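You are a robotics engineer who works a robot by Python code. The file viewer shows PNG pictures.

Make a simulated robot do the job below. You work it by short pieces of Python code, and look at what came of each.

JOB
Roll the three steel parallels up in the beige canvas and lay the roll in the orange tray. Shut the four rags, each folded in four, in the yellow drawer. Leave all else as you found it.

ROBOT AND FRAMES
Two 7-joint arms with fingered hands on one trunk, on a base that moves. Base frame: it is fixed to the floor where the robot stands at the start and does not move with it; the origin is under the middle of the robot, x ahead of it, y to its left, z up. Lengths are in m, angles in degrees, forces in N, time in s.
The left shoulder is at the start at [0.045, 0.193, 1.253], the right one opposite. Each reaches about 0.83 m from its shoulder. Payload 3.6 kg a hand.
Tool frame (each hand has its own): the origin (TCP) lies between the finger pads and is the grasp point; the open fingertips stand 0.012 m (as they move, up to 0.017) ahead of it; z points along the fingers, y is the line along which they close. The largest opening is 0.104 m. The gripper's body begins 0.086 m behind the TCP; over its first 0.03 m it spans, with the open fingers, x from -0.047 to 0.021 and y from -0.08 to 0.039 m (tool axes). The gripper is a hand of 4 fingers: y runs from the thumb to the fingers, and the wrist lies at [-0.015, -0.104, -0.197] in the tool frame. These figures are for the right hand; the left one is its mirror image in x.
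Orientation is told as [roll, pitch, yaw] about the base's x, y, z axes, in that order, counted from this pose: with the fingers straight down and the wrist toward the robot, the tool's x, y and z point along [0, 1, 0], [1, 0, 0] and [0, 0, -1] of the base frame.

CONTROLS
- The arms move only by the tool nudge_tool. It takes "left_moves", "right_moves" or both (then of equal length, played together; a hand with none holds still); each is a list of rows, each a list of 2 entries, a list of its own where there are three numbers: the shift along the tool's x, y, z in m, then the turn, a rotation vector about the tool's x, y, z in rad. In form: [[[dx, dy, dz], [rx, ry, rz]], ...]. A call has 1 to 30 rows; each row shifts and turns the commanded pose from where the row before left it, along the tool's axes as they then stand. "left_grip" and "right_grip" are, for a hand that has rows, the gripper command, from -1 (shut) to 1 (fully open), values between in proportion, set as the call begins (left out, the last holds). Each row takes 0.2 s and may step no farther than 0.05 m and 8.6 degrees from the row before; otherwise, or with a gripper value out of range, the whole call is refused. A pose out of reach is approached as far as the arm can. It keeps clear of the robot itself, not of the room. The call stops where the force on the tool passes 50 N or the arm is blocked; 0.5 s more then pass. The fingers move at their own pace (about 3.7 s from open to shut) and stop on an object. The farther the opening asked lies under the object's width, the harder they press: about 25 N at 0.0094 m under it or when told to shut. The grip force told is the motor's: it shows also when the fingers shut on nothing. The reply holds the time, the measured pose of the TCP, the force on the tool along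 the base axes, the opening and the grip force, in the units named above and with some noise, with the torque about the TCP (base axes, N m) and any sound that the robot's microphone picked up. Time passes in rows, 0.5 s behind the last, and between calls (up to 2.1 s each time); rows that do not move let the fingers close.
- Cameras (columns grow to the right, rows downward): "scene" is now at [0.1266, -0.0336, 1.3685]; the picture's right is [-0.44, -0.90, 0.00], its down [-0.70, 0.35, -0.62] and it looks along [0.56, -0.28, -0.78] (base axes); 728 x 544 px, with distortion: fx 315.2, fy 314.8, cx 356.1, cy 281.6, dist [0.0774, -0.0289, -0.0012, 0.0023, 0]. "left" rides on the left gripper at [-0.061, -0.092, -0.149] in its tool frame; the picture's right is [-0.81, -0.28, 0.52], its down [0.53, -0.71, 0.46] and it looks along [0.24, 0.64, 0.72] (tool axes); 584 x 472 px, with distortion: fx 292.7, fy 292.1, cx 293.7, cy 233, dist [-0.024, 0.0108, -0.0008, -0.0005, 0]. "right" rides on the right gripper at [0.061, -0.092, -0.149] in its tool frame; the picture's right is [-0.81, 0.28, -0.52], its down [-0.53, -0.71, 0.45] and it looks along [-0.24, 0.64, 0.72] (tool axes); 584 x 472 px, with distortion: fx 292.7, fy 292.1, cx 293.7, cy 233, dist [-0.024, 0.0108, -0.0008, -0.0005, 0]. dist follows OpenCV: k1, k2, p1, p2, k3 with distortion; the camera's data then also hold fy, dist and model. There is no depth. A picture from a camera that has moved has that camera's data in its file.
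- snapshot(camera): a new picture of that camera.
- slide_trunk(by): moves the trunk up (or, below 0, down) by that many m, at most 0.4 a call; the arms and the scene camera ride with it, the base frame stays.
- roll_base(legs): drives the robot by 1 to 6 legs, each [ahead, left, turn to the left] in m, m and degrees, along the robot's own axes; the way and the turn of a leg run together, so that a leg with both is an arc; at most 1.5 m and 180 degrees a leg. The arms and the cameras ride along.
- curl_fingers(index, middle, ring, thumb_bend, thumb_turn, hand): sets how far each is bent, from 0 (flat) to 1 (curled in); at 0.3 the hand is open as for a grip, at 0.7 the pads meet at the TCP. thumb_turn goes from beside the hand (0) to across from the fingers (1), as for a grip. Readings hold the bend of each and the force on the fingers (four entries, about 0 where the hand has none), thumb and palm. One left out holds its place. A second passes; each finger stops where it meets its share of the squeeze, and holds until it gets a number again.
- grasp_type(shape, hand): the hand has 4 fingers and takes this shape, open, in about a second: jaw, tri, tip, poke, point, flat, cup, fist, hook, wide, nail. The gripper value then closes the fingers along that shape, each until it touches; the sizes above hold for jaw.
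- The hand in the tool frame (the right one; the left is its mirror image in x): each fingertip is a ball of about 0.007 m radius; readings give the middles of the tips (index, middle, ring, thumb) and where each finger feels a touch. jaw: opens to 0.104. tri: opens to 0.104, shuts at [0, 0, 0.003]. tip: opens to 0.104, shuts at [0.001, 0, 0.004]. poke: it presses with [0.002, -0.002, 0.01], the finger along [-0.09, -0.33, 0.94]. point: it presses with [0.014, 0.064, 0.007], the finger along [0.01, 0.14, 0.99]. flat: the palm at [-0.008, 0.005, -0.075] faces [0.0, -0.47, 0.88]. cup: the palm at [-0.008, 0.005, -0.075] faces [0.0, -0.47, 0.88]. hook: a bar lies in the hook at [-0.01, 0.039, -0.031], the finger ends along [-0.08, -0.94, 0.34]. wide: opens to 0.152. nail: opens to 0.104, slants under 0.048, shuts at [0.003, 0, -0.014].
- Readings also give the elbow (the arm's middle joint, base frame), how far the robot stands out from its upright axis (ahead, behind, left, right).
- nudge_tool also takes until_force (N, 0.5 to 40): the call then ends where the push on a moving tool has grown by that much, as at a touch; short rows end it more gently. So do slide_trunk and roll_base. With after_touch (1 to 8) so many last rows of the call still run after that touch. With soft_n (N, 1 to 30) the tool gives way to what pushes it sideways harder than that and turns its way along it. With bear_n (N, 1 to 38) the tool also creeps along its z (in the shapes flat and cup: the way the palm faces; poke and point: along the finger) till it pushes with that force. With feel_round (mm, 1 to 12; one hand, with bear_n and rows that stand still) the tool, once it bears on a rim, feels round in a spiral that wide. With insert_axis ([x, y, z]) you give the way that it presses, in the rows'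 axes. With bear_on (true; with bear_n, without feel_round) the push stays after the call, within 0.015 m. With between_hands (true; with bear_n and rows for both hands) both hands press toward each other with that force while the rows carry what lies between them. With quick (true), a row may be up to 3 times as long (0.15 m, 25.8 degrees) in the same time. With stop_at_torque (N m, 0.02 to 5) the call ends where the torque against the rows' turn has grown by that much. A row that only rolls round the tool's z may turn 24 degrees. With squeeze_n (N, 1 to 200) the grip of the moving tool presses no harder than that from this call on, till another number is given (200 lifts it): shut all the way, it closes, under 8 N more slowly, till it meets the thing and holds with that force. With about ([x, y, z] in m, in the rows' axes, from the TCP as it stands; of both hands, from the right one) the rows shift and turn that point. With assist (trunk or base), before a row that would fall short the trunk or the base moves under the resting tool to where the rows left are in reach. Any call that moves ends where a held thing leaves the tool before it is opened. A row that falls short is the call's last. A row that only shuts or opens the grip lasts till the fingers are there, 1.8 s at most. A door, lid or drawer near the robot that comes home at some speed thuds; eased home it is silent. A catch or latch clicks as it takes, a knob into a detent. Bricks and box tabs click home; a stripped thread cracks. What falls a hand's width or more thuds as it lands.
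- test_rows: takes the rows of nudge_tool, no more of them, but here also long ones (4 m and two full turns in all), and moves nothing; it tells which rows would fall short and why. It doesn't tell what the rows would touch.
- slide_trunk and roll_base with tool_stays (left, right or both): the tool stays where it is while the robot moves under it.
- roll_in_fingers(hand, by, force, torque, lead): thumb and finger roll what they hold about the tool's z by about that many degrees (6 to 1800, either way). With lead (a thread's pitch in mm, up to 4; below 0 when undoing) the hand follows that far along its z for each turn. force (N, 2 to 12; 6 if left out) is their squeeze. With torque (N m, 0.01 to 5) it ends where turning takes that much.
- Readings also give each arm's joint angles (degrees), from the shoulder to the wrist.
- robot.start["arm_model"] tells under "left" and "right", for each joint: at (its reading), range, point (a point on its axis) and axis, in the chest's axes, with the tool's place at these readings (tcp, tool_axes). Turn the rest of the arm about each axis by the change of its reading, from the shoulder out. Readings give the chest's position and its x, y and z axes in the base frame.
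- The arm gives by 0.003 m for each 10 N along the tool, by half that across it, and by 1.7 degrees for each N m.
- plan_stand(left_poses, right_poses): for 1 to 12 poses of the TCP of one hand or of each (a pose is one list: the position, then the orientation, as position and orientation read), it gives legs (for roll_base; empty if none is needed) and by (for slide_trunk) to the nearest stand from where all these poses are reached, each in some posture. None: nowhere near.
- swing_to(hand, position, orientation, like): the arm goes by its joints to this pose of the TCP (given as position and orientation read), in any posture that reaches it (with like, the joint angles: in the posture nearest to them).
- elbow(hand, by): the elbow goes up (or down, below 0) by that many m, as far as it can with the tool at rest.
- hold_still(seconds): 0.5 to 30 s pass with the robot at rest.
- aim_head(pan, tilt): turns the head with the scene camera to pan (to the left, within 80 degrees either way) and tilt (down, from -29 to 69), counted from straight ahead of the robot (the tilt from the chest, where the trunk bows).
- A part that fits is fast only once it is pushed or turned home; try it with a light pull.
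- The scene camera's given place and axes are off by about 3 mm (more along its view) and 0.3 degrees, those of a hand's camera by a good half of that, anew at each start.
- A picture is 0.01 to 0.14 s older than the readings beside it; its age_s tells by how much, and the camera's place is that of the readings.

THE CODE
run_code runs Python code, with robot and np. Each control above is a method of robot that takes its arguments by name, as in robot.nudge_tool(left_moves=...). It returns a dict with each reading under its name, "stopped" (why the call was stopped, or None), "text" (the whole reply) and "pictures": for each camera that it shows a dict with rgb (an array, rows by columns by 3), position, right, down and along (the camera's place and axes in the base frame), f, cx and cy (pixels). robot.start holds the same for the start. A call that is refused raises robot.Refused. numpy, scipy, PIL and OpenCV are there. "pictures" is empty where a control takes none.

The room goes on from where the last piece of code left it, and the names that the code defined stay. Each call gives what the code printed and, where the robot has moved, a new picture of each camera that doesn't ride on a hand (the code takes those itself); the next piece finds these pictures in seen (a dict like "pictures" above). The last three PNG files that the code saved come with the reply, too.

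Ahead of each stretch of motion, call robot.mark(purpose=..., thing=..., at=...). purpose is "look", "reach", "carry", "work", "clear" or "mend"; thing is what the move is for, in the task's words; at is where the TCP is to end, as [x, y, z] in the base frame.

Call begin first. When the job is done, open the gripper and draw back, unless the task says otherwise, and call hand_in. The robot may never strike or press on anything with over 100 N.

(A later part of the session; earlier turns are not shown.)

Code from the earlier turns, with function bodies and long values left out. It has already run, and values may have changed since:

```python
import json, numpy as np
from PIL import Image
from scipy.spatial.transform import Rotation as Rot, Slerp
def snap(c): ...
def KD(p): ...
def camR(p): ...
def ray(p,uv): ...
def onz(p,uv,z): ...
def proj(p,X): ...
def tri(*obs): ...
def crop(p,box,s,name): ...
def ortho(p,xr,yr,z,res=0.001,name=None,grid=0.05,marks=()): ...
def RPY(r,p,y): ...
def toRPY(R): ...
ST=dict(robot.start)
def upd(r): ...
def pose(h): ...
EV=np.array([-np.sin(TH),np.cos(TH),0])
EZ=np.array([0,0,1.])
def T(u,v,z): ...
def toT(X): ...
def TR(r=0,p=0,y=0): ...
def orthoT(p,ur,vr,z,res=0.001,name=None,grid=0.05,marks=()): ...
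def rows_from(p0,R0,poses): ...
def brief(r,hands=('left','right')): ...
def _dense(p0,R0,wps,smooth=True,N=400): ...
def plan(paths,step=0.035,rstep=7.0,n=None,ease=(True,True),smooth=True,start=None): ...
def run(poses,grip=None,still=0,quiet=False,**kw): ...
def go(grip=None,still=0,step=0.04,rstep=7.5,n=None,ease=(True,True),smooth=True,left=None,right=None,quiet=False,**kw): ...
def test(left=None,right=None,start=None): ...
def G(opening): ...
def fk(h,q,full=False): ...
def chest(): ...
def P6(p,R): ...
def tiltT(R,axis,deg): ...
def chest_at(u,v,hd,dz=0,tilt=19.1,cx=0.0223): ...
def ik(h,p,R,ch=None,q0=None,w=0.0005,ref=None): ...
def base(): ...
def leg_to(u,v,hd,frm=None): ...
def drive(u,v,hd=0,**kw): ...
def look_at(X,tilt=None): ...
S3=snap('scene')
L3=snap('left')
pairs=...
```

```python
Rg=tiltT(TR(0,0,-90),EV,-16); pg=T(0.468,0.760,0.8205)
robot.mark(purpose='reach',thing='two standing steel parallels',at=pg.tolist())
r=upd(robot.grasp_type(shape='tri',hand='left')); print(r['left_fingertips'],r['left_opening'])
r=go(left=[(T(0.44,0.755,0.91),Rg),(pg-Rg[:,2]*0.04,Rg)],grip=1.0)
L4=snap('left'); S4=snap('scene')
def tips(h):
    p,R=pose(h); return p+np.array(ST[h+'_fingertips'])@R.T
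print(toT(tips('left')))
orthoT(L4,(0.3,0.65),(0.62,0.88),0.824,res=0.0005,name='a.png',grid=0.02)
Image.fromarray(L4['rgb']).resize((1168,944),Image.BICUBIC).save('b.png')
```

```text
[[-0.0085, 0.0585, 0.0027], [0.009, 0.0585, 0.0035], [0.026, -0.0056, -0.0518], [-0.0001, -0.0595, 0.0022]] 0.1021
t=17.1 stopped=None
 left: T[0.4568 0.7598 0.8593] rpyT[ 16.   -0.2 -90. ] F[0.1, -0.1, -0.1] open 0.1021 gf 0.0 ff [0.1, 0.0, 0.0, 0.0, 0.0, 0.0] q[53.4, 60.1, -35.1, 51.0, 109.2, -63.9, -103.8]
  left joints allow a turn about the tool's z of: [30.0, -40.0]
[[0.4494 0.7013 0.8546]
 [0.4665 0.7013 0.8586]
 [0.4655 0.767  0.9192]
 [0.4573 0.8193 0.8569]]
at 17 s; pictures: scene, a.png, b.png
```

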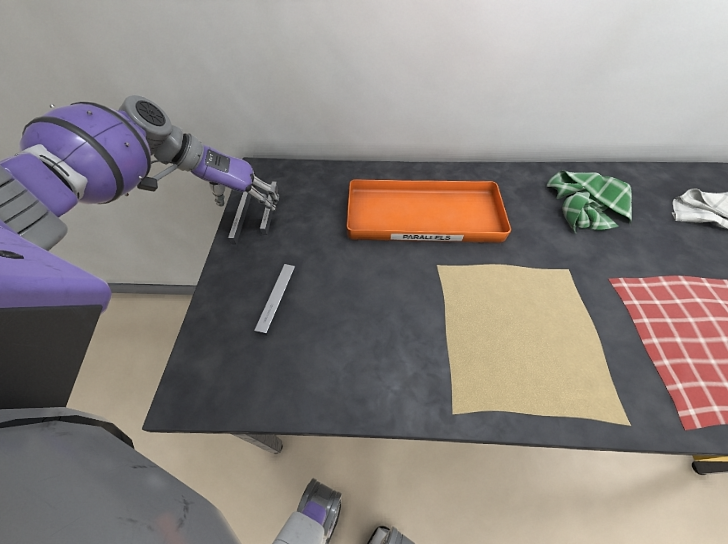

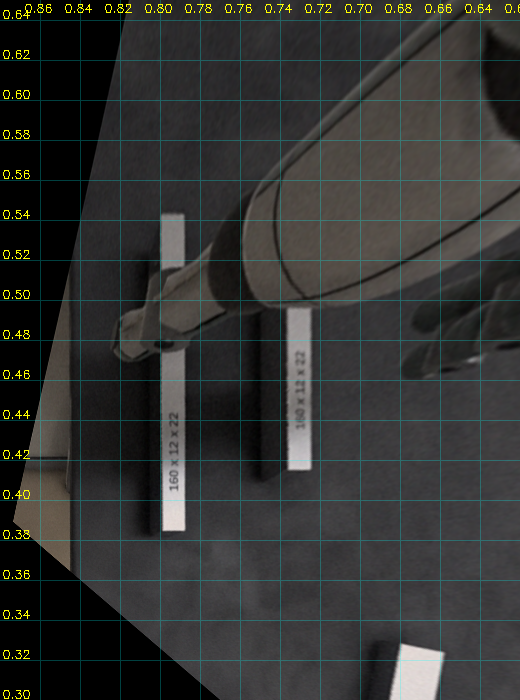

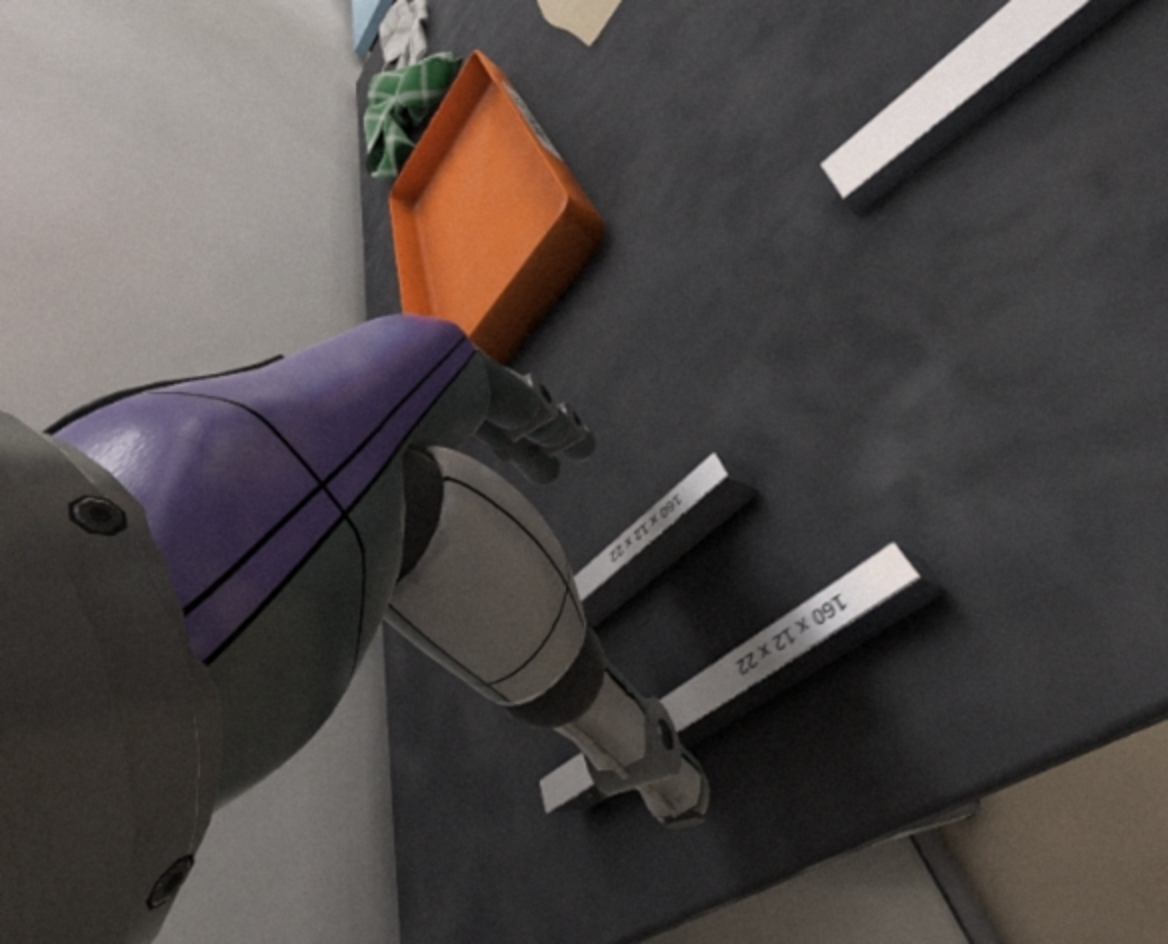

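```python
pg=T(0.478,0.7615,0.8195)
r=go(left=[(pg,Rg)],step=0.02)
print(toT(tips('left')))
r=upd(robot.nudge_tool(left_moves=[[[0,0,0],[0,0,0]]]*5,left_grip=-1)); brief(r,['left']); print(toT(tips('left')),r['left_fingertips'])
L4=snap('left')
Image.fromarray(L4['rgb']).resize((1168,944),Image.BICUBIC).save('b.png')
```

```text
t=18.6 stopped=None
 left: T[0.4772 0.762  0.8184] rpyT[ 15.9   0.3 -90. ] F[-0.4, 0.1, -0.1] open 0.1021 gf 0.1 ff [0.0, 0.1, 0.1, 0.0, 0.0, 0.0] q[66.0, 47.5, -36.7, 22.4, 104.6, -68.7, -119.3]
  left joints allow a turn about the tool's z of: [0.0, -50.0]
[[0.4698 0.7035 0.8132]
 [0.4868 0.7035 0.8172]
 [0.486  0.7686 0.8783]
 [0.4776 0.8215 0.8166]]
t=24.6 stopped=None
 left: T[0.4779 0.7633 0.8199] rpyT[ 16.1   0.4 -89.9] F[0.2, 2.7, 2.4] open 0.0281 gf 24.7 ff [5.0, 7.3, 0.1, 0.0, 15.7, 0.1] q[66.0, 47.7, -36.8, 22.6, 104.5, -68.6, -119.1]
  left joints allow a turn about the tool's z of: [0.0, -50.0]
[[0.4721 0.7429 0.8149]
 [0.4869 0.7411 0.8209]
 [0.4835 0.767  0.8902]
 [0.479  0.7772 0.8193]] [[-0.007, 0.0205, 0.003], [0.0089, 0.0222, 0.0014], [0.0249, -0.0041, -0.066], [0.0009, -0.0139, 0.001]]
at 25 s; pictures: scene, b.png
```

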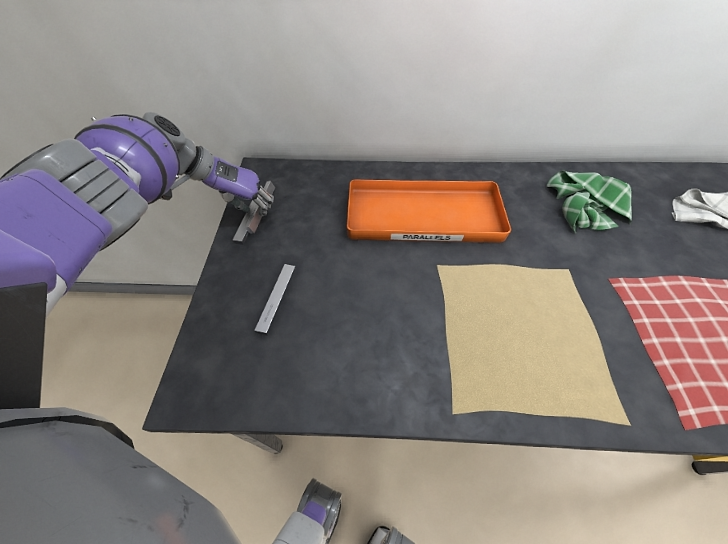

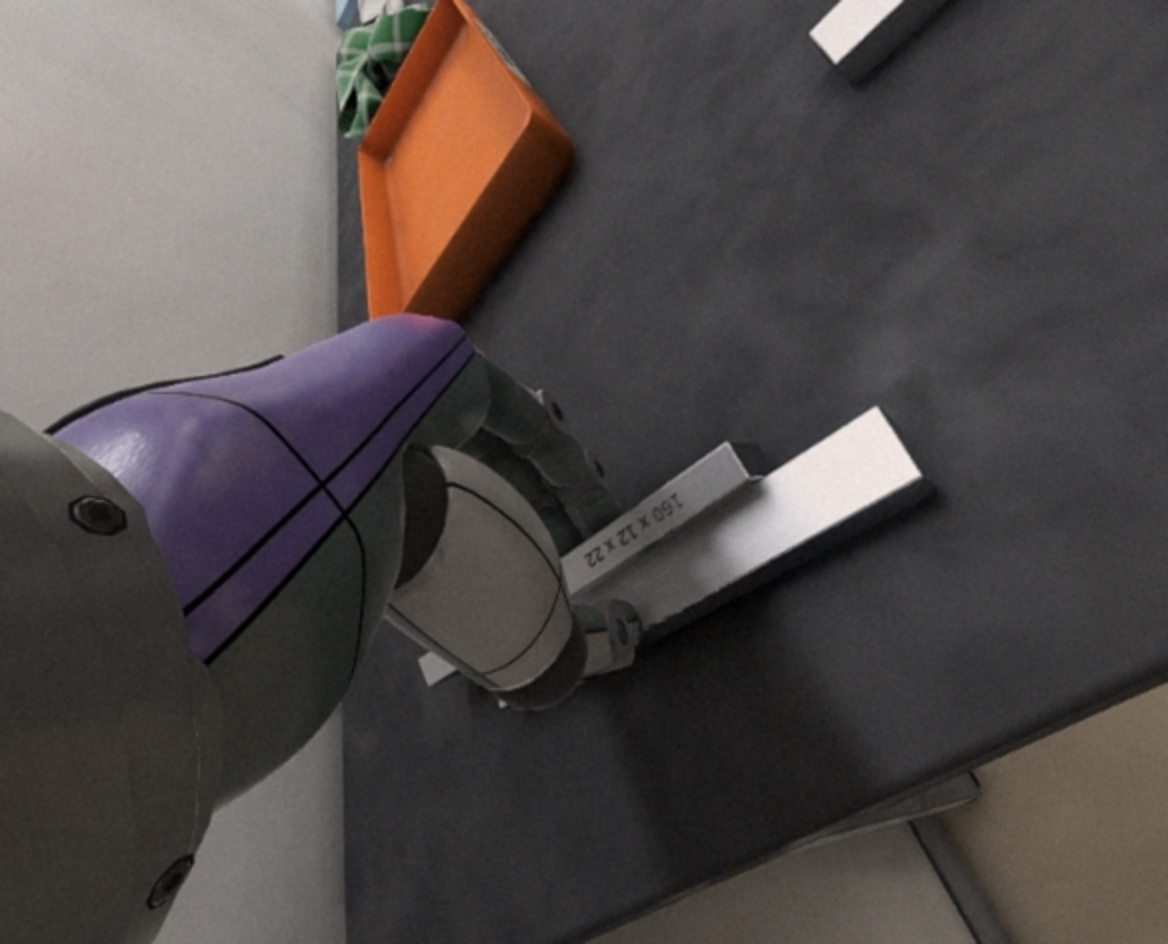

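```python
print(r['text'])
crop(L4,(190,170,490,370),4,'a.png')
S4=snap('scene'); crop(S4,(210,160,300,255),10,'b.png')
orthoT(L4,(0.3,0.65),(0.62,0.88),0.812,res=0.0004,name='c.png',grid=0.02)
```

```text
clock: 24.6
left_position: [1.2668, 0.6609, 0.8199]
left_orientation: [16.1, 0.4, -100.6]
left_force: [0.2, 2.7, 2.4]
left_mean force: [-0.04, 1.18, 1.87]
left_wrist_torque: [-0.01, -0.07, 0.02]
left_opening: 0.0281
left_grasp_force: 24.7
left_shape: tri
left_bend: [0.6, 0.6, 1.0, 0.62, 1.0]
left_finger forces: [5.0, 7.3, 0.1, 0.0, 15.7, 0.1]
left_fingertips: [[-0.007, 0.0205, 0.003], [0.0089, 0.0222, 0.0014], [0.0249, -0.0041, -0.066], [0.0009, -0.0139, 0.001]]
left_touch: [[-0.0073, 0.0167, 0.0034], [0.0086, 0.0178, 0.0071], -, [0.0028, -0.0159, 0.0107]]
left_joint angles: [66.0, 47.7, -36.8, 22.6, 104.5, -68.6, -119.1]
left_elbow: [0.977, 0.752, 1.118]
right_position: [0.6718, 0.0587, 1.0002]
right_orientation: [-0.1, -0.1, -15.8]
right_force: [0.1, -0.2, -0.1]
right_mean force: [0.07, -0.14, -0.02]
right_wrist_torque: [0.03, 0.0, 0.01]
right_opening: 0.1037
right_grasp_force: 0.2
right_shape: jaw
right_bend: [0.3, 0.3, 0.3, 0.3, 0.97]
right_finger forces: [0.1, 0.1, 0.0, 0.0, 0.1, 0.0]
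right_fingertips: [[0.0054, 0.058, 0.0027], [-0.0113, 0.0596, 0.0042], [-0.0282, 0.0595, -0.0002], [0.0003, -0.0591, 0.0024]]
right_joint angles: [3.3, 129.1, -23.7, 129.3, 5.8, -6.3, 104.4]
right_elbow: [0.396, 0.118, 1.427]
left joints allow a turn about the tool's z of: [0.0, -50.0]
trunk travel left (down, up): [-0.479, 0.058]
robot x, y, heading: [0.5526, 0.5481, -35.7]
stands out: [0.55, 0.26, 0.64, 0.52]
chest position: [0.5762, 0.533, 1.2599]
chest axes: [[0.7682, -0.5504, -0.3271], [0.5824, 0.8129, 0.0], [0.2659, -0.1905, 0.945]]
head pan, tilt: [27.0, 56.9]
at 27 s; pictures: a.png, b.png, c.png
```

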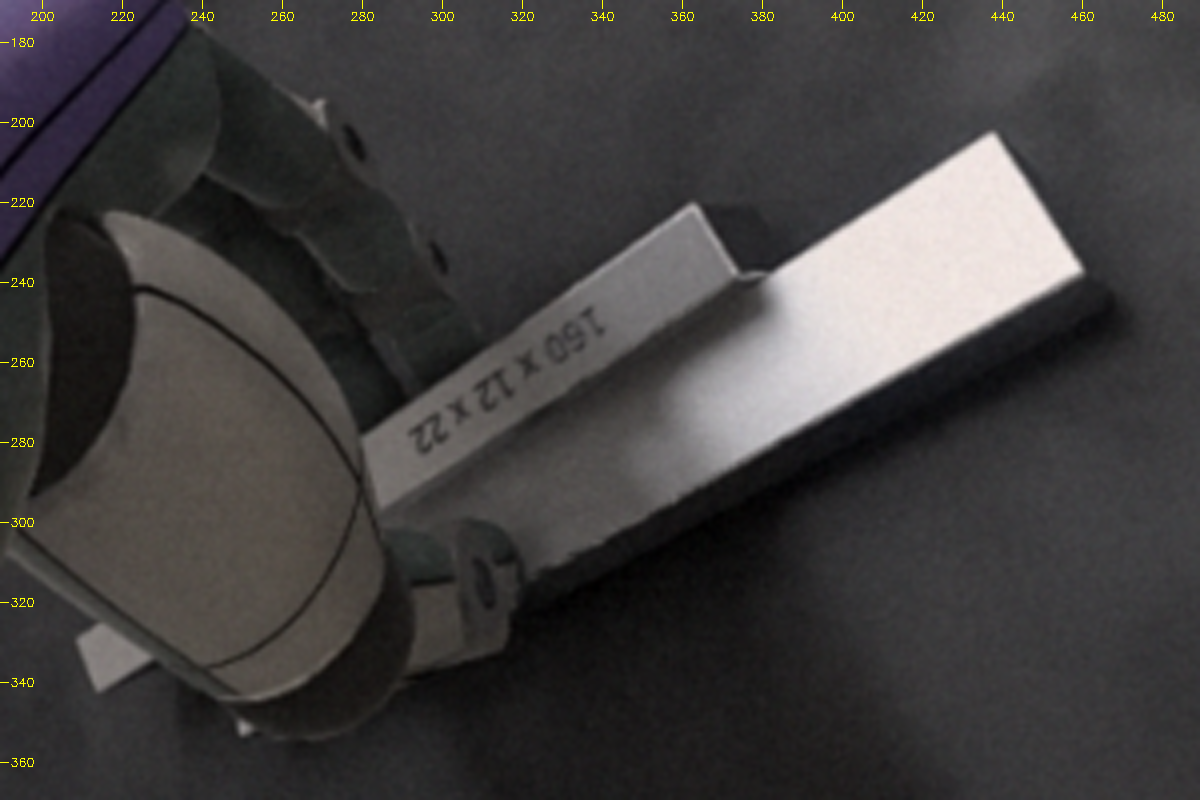

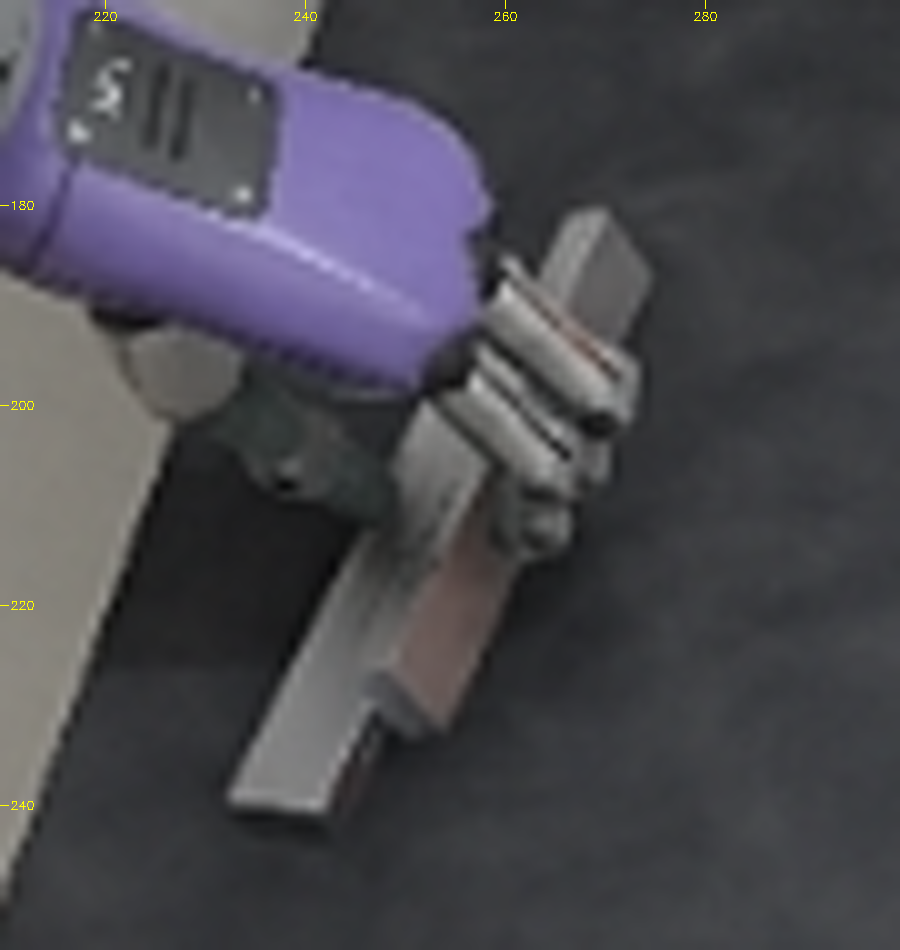

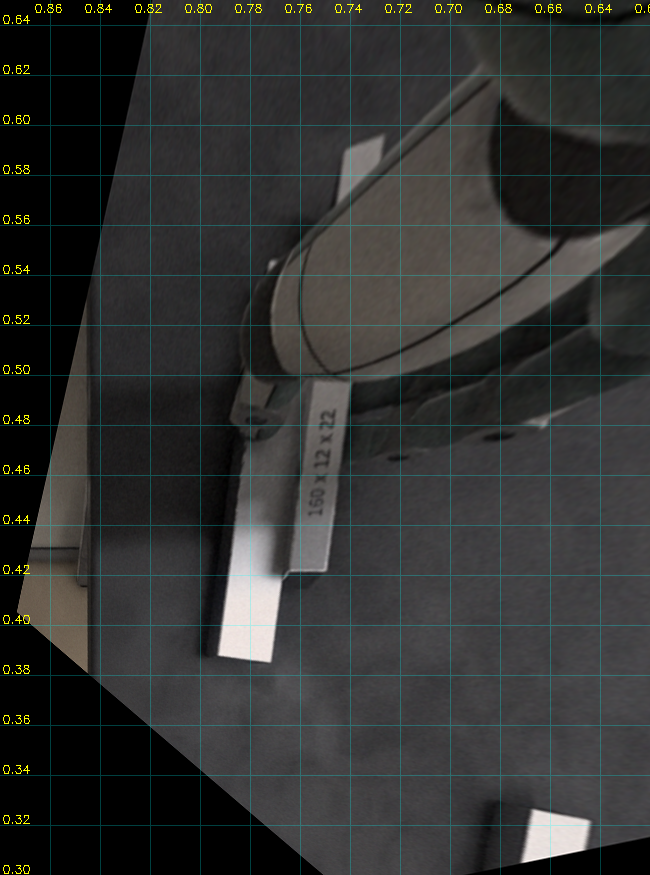

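```python
Rg=tiltT(TR(0,0,-97),Rot.from_euler('z',-7,degrees=True).apply(EV),-16)
robot.mark(purpose='mend',thing='two steel parallels',at=T(0.48,0.763,0.815).tolist())
r=go(left=[(T(0.478,0.763,0.831),Rg)],grip=G(0.056),n=4,still=1)
print(toT(tips('left')),r['left_fingertips'])
L4=snap('left')
crop(L4,(190,170,490,400),4,'a.png')
orthoT(L4,(0.3,0.65),(0.62,0.88),0.812,res=0.0004,name='c.png',grid=0.02)
```

```text
t=28.3 stopped=None
 left: T[0.4743 0.7593 0.8275] rpyT[ 15.6   0.1 -94.6] F[0.0, 0.1, 0.0] open 0.0561 gf 0.0 ff [0.1, 0.1, 0.0, 0.0, 0.0, 0.2] q[71.3, 44.5, -33.3, 13.6, 98.3, -74.6, -126.2]
  left joints allow a turn about the tool's z of: [0.0, -50.0]
[[0.4636 0.7245 0.8216]
 [0.4814 0.7233 0.826 ]
 [0.4835 0.7654 0.8882]
 [0.4779 0.795  0.8255]] [[-0.0092, 0.0355, 0.0035], [0.0092, 0.0353, 0.0041], [0.0247, -0.0069, -0.0561], [0.0001, -0.0359, 0.0022]]
at 28 s; pictures: scene, a.png, c.png
```

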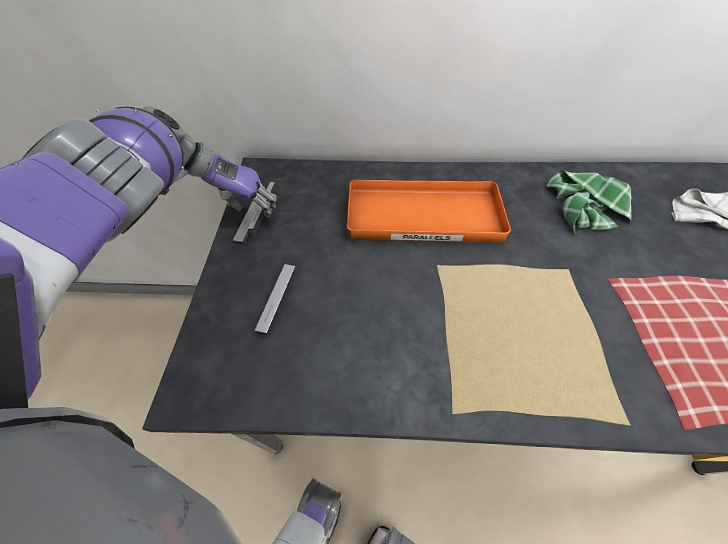

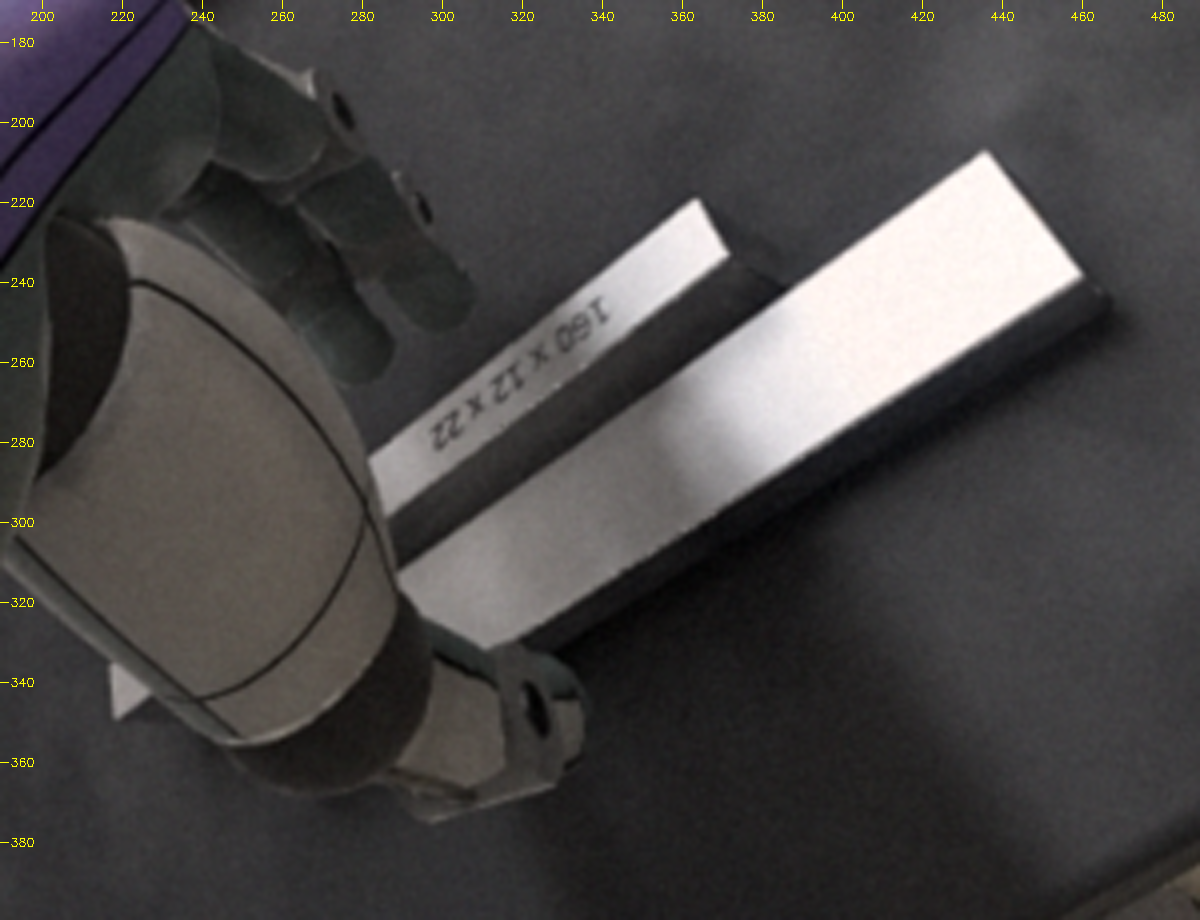

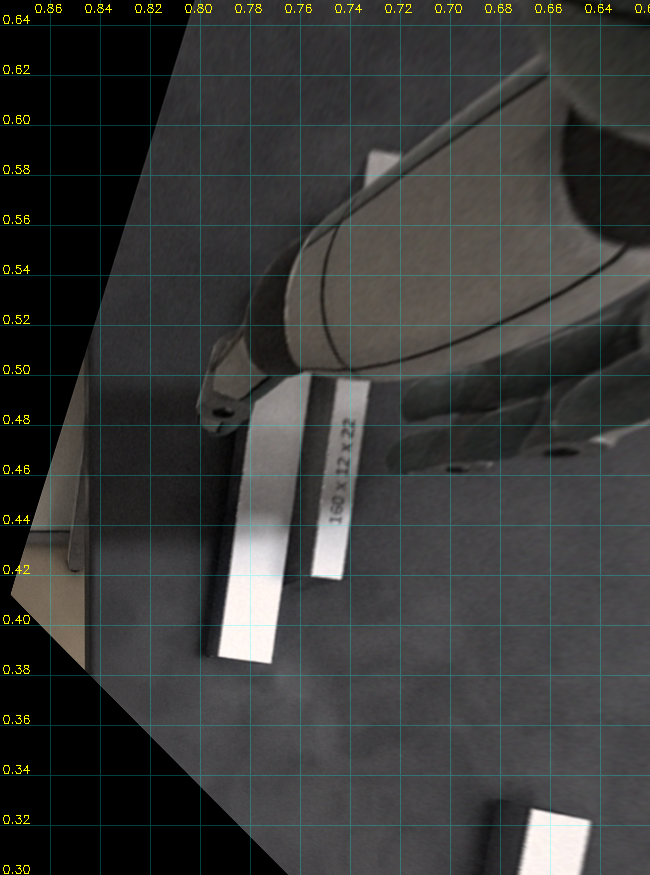

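```python
r=upd(robot.slide_trunk(by=-0.12,tool_stays='left')); brief(r); print(r['chest position'],r['chest axes'],r['trunk travel left (down, up)'],r['stands out'],r['left_elbow'],r['right_elbow'])
ax=Rot.from_euler('z',-7,degrees=True).apply(EV)
for tl in(0,5,8,12):
    Rg=tiltT(TR(0,0,-97),ax,-tl); print(tl,ik('left',T(0.48,0.762,0.811),Rg)); test(left=[(T(0.48,0.762,0.811),Rg)])
```

```text
t=31.0 stopped=None
 left: T[0.4765 0.7602 0.8279] rpyT[ 16.1  -0.3 -94.6] F[-0.1, 0.1, 0.1] open 0.0561 gf 0.1 ff [0.0, 0.1, 0.1, 0.1, 0.0, 0.0] q[65.9, 68.8, -28.5, 61.9, 108.8, -74.0, -97.7]
 right: T[0.0057 0.0606 0.8805] rpyT[-0.1 -0.1 -5.1] F[0.1, 0.0, 0.0] open 0.1037 gf 0.0 ff [0.0, 0.0, 0.0, 0.1, 0.2, 0.0] q[28.1, 126.3, -33.6, 135.0, 33.7, -8.0, 71.9]
[0.6045, 0.5127, 1.1359] [[0.6958, -0.4986, -0.517], [0.5825, 0.8129, 0.0], [0.4203, -0.3011, 0.856]] [-0.359, 0.178] [0.55, 0.27, 0.66, 0.53] [0.973, 0.837, 1.037] [0.381, 0.114, 1.296]
0 (array([ 100.,   48.,  -45.,   11.,   93.,  -96., -112.]), 0.0002, 0.1, array([0.24, 0.77, 1.06]))
every row is in reach
5 (array([  85.,   57.,  -37.,   36.,   99.,  -90., -103.]), 0.0, 0.0, array([0.21, 0.82, 1.04]))
every row is in reach
8 (array([  80.,   60.,  -35.,   43.,  101.,  -87., -102.]), 0.0, 0.0, array([0.19, 0.84, 1.03]))
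every row is in reach
12 (array([  74.,   63.,  -32.,   50.,  104.,  -82., -102.]), 0.0, 0.0, array([0.18, 0.85, 1.03]))
every row is in reach
at 31 s; pictures: scene
```

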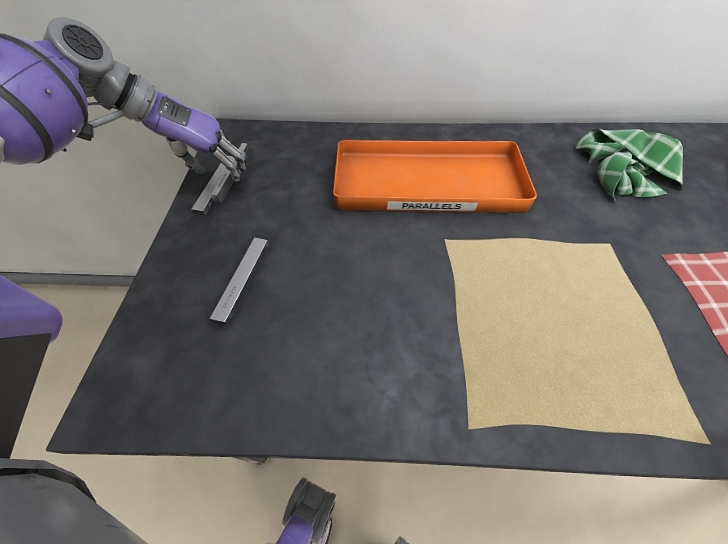

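```python
def rx(d): return Rot.from_euler('x',d,degrees=True).as_matrix()
def ry(d): return Rot.from_euler('y',d,degrees=True).as_matrix()
def rz(d): return Rot.from_euler('z',d,degrees=True).as_matrix()
Rg=tiltT(TR(0,0,-97),ax,-3)@rx(-1.5)
robot.mark(purpose='reach',thing='two steel parallels',at=T(0.481,0.762,0.811).tolist())
r=go(left=[(T(0.481,0.762,0.820),Rg)],n=3)
r=go(left=[(T(0.481,0.762,0.806),Rg)],n=5,until_force=2.5,ease=(False,False))
print(toT(tips('left')))
L4=snap('left')
crop(L4,(190,170,490,400),4,'a.png')
```

```text
t=32.1 stopped=None
 left: T[0.4804 0.7621 0.8196] rpyT[  2.9  -1.2 -97.4] F[-0.1, 0.1, 0.0] open 0.0561 gf 0.0 ff [0.1, 0.1, 0.1, 0.1, 0.1, 0.0] q[91.0, 53.9, -37.5, 28.1, 95.7, -94.8, -105.8]
  left joints allow a turn about the tool's z of: [0.0, -230.0]
t=33.4 stopped=stopped in row 4 (left hand): the force on the tool changed by as much as was asked; the commanded pose now lies on the row's line, as far along as the tool got
 left: T[0.4806 0.7619 0.8129] rpyT[  3.   -1.5 -96.9] F[-0.1, 0.1, 0.1] open 0.0566 gf 0.1 ff [0.0, 0.0, 0.0, 0.0, 0.1, 0.1] q[90.6, 53.4, -37.2, 26.8, 95.8, -94.1, -106.6]
  left joints allow a turn about the tool's z of: [0.0, -230.0]
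  stopped in row 4 (left hand): the force on the tool changed by as much as was asked; the commanded pose now lies on the row's line, as far along as the tool got
[[0.4674 0.7277 0.8099]
 [0.4857 0.7257 0.8102]
 [0.5032 0.7677 0.87  ]
 [0.4851 0.7975 0.8098]]
at 33 s; pictures: scene, a.png
```

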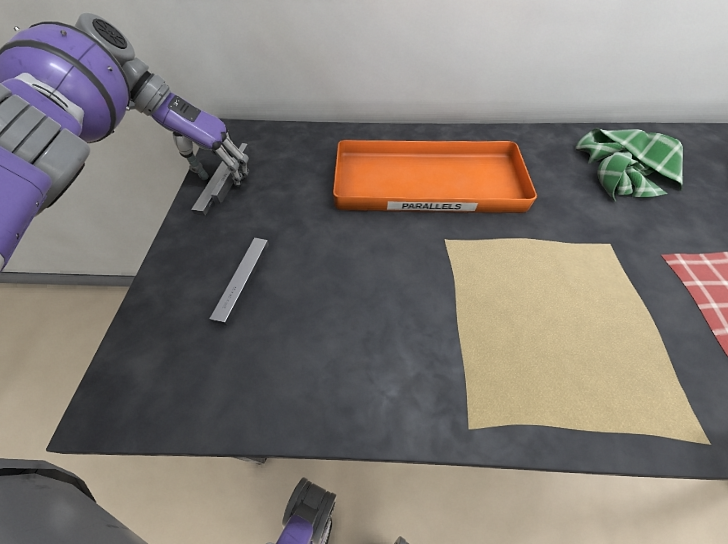

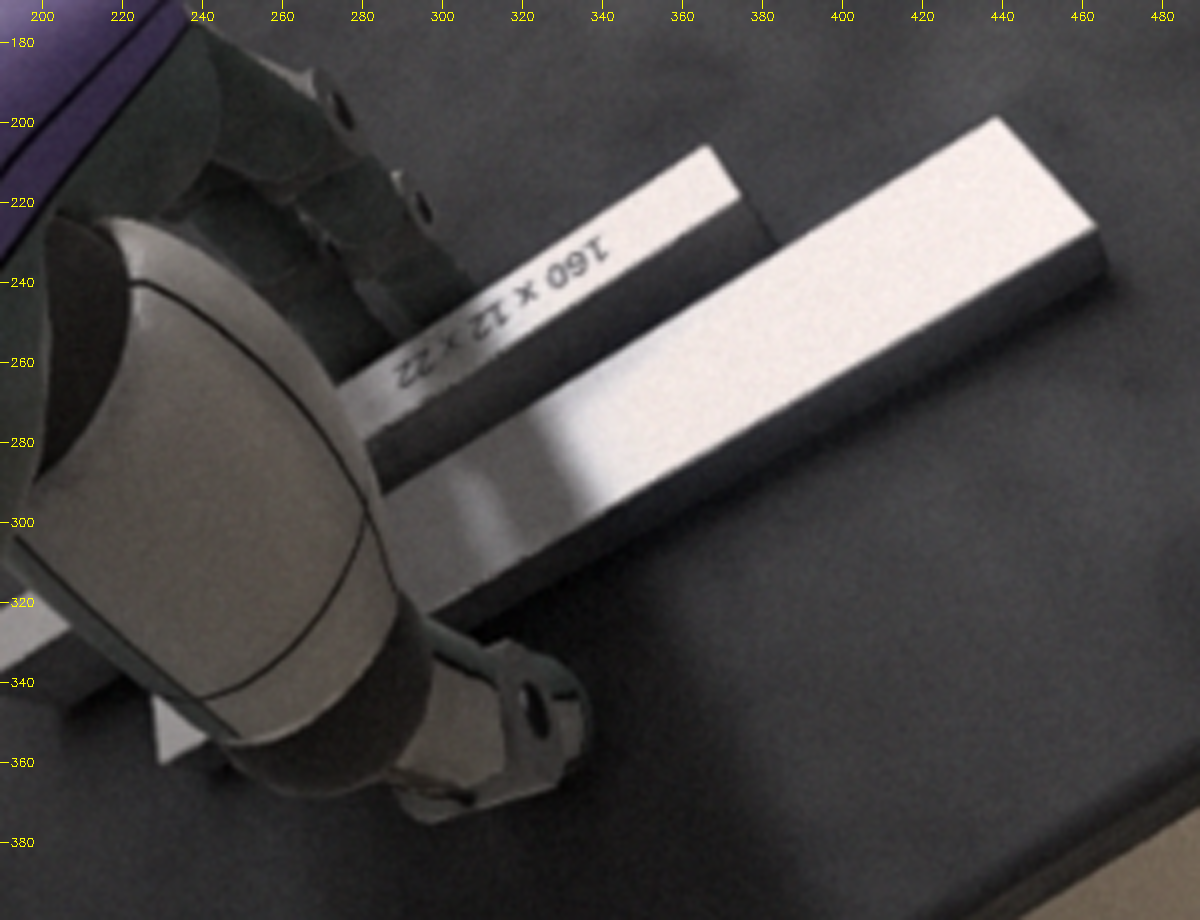

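```python
Z=[[0,0,0],[0,0,0]]
r=upd(robot.nudge_tool(left_moves=[Z]*2,left_grip=-1,bear_n=1.5)); brief(r,['left']); print(toT(tips('left')),r['left_fingertips'],r.get('left_touch'))
L4=snap('left')
crop(L4,(190,170,490,400),4,'a.png')
```

```text
t=38.8 stopped=None
 left: T[0.4808 0.7618 0.8126] rpyT[  3.   -1.6 -96.8] F[0.0, 0.4, -0.5] open 0.0258 gf 24.9 ff [14.4, 9.4, 0.0, 0.0, 24.1, 0.0] q[90.6, 53.4, -37.2, 26.8, 95.8, -94.1, -106.6]
  left joints allow a turn about the tool's z of: [0.0, -230.0]
[[0.4704 0.7426 0.8085]
 [0.4879 0.7397 0.811 ]
 [0.5032 0.7652 0.8797]
 [0.4834 0.782  0.809 ]] [[-0.0082, 0.0202, 0.0042], [0.0096, 0.0211, 0.0027], [0.0254, -0.0041, -0.066], [0.0001, -0.0204, 0.003]] [[-0.0076, 0.0175, 0.0041], [0.0108, 0.0183, 0.0021], None, [0.0002, -0.0167, 0.0029]]
at 39 s; pictures: scene, a.png
```

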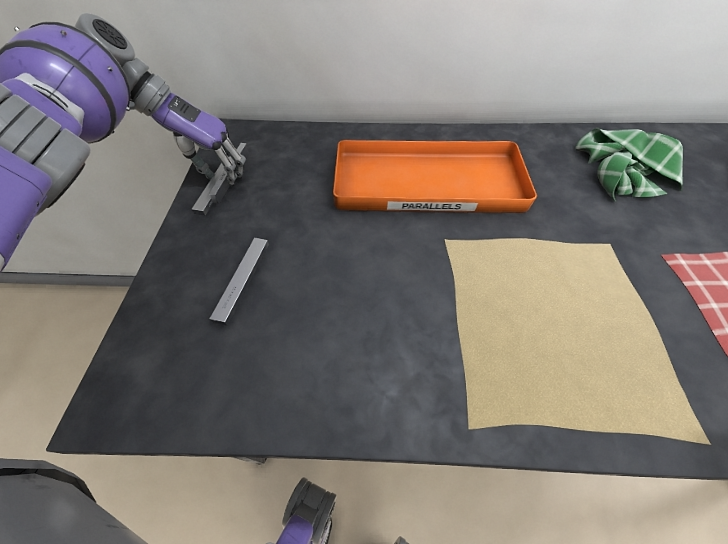

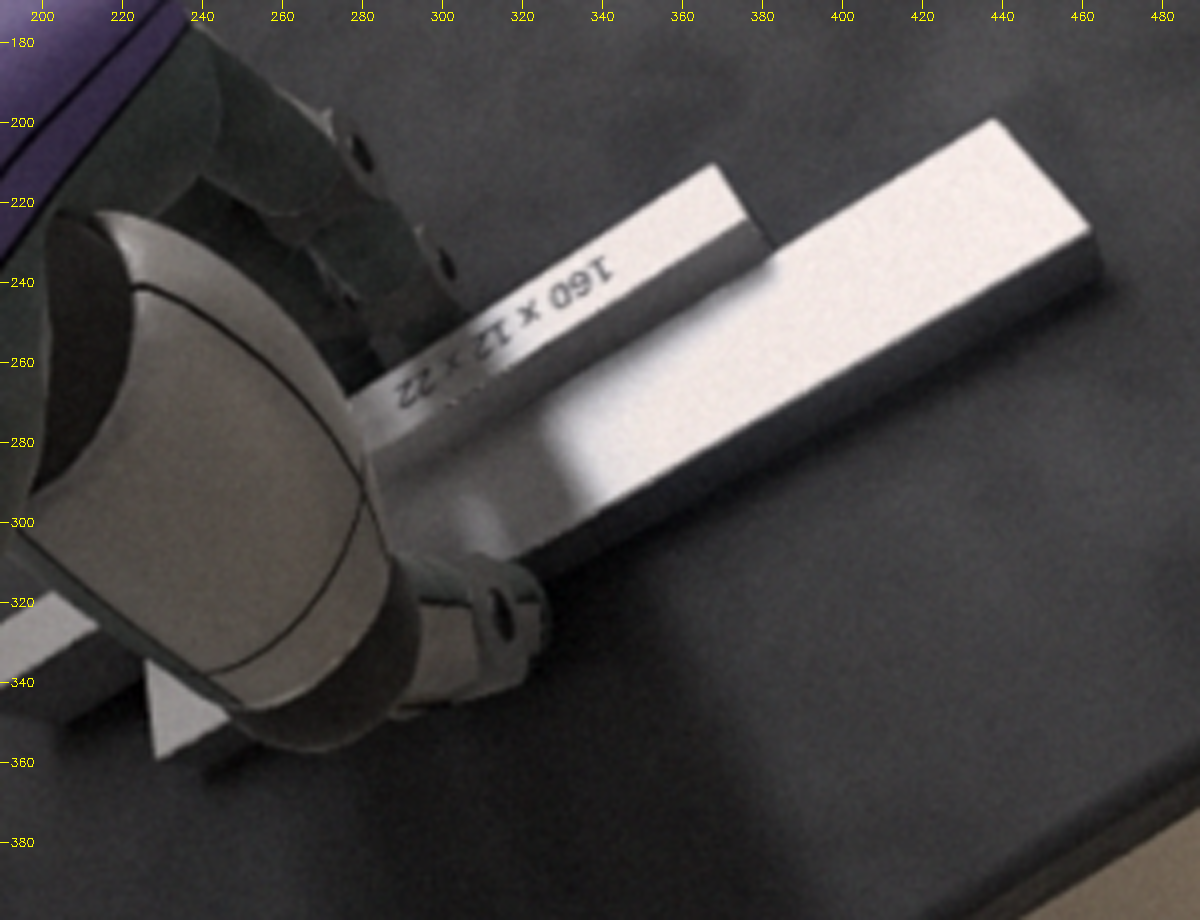

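```python
robot.mark(purpose='carry',thing='two steel parallels',at=T(0.16,0.2,0.815).tolist())
p,R=pose('left')
r=go(left=[(p+[0,0,0.022],R)],n=4,still=2); print(r.get('left_mean force'),r['left_wrist_torque'],r['left_fingertips'],r.get('left_touch'))
L5=snap('left')
crop(L5,(190,170,490,400),4,'a.png')
for u in(0.16,0.22):
    Rp=tiltT(R,EZ,96.8); pp=T(u,0.2,0.815)
    print(ik('left',pp,Rp,q0=[60,30,-40,80,50,-60,0]))
    test(left=[(T(0.3,0.55,0.86),tiltT(R,EZ,45)),(pp+[0,0,0.03],Rp),(pp,Rp)])
```

```text
t=40.3 stopped=None
 left: T[0.4813 0.762  0.8324] rpyT[  2.9  -1.6 -96.8] F[-0.1, 0.1, -6.8] open 0.0255 gf 24.8 ff [14.2, 9.1, 0.1, 0.0, 23.2, 0.0] q[90.7, 55.2, -36.4, 31.0, 96.0, -95.5, -103.3]
  left joints allow a turn about the tool's z of: [0.0, -240.0]
[-0.14, 0.05, -6.53] [-0.01, 0.0, 0.02] [[-0.009, 0.021, 0.0044], [0.009, 0.0222, 0.0032], [0.0254, -0.0041, -0.066], [0.0001, -0.0204, 0.003]] [[-0.0084, 0.0171, 0.0041], [0.0099, 0.0183, 0.0035], None, [-0.0001, -0.0172, 0.0031]]
(array([  95.,  -10.,  -86.,   85.,   28., -114.,  108.]), 0.0, 0.0, array([0.16, 0.47, 0.99]))
every row is in reach
(array([  89.,   -8.,  -75.,   80.,   15., -110.,   93.]), 0.0, 0.0, array([0.16, 0.49, 0.97]))
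every row is in reach
at 41 s; pictures: scene, a.png
```

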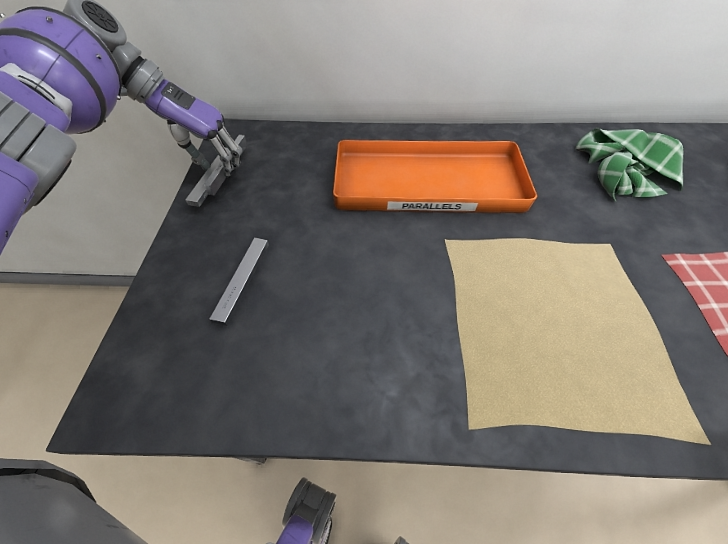

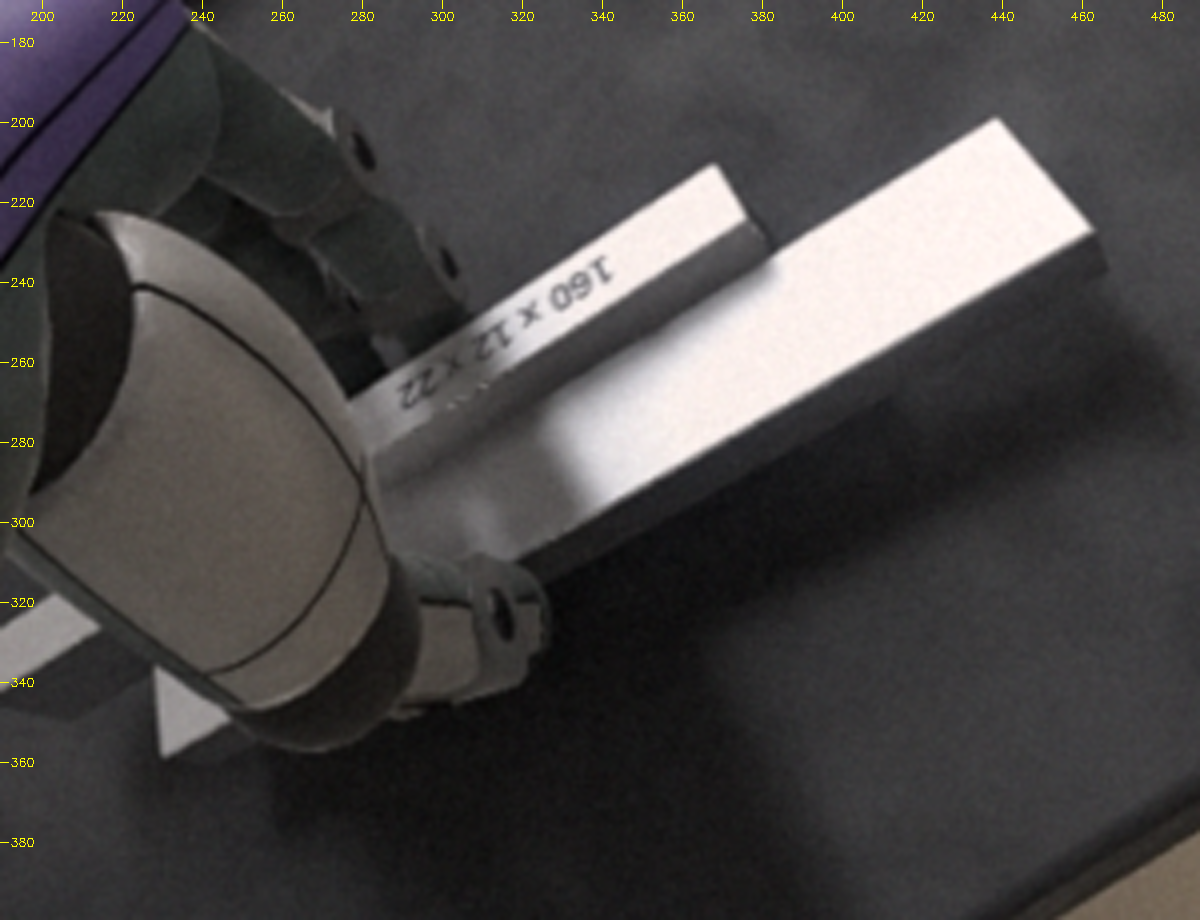

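```python
p,R=pose('left'); Rp=tiltT(R,EZ,96.8); pp=T(0.233,0.196,0.815)
robot.mark(purpose='carry',thing='two steel parallels',at=pp.tolist())
r=go(left=[(T(0.40,0.71,0.865),tiltT(R,EZ,15)),(T(0.27,0.48,0.865),tiltT(R,EZ,55)),(T(0.233,0.22,0.84),tiltT(R,EZ,93)),(pp+[0,0,0.012],Rp)],step=0.033,rstep=6)
print(r['left_fingertips'],r['left_elbow'])
L5=snap('left');R5=snap('right')
orthoT(L5,(0.0,0.4),(0.0,0.4),0.826,res=0.0005,name='c.png',grid=0.02)
Image.fromarray(np.hstack([L5['rgb'],R5['rgb']])).save('b.png')
```

```text
t=46.3 stopped=None
 left: T[0.2311 0.1971 0.8263] rpyT[ 3.3 -1.5 -0.5] F[-0.4, -0.1, -6.6] open 0.0253 gf 24.7 ff [13.5, 9.9, 0.0, 0.0, 23.4, 0.1] q[88.4, -8.7, -70.9, 78.6, 12.3, -110.6, 88.0]
  left joints allow a turn about the tool's z of: [160.0, -40.0]
[[-0.009, 0.021, 0.0044], [0.009, 0.0222, 0.0032], [0.0254, -0.0041, -0.066], [0.0001, -0.0204, 0.003]] [0.899, 0.447, 0.969]
at 46 s; pictures: scene, c.png, b.png
```

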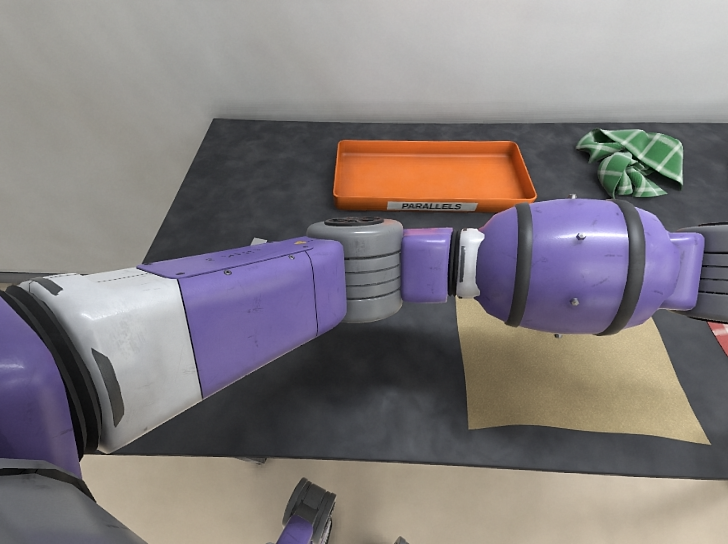

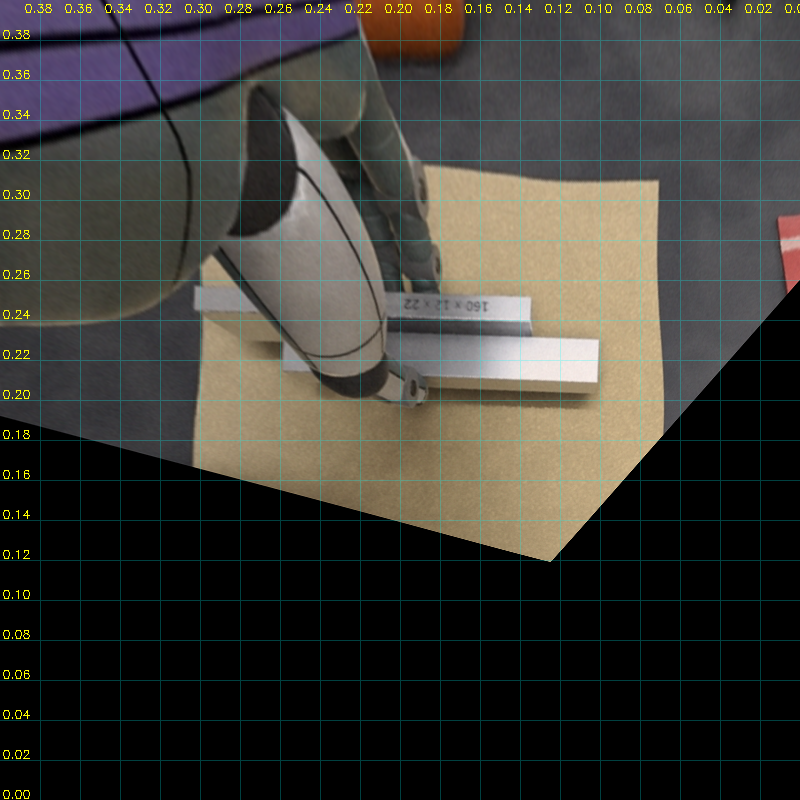

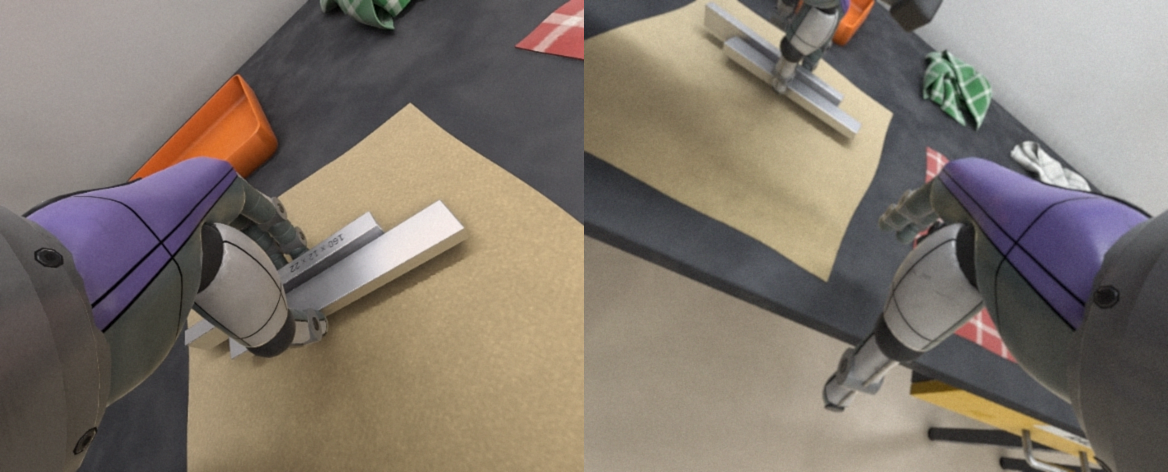

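```python
r=go(left=[(T(0.232,0.196,0.810),Rp)],n=6,until_force=4,ease=(False,False))
print(r['left_fingertips'])
```

```text
t=50.1 stopped=None
 left: T[0.2314 0.196  0.8137] rpyT[ 2.7 -1.7  0.4] F[-0.8, -0.1, 2.8] open 0.0251 gf 25.1 ff [14.0, 10.3, 0.0, 0.0, 24.8, 0.0] q[94.0, -7.2, -79.7, 77.2, 22.4, -106.7, 96.8]
  left joints allow a turn about the tool's z of: [160.0, -40.0]
[[-0.009, 0.021, 0.0044], [0.009, 0.0222, 0.0032], [0.0254, -0.0041, -0.066], [-0.0003, -0.022, 0.0025]]
at 50 s; pictures: scene
```

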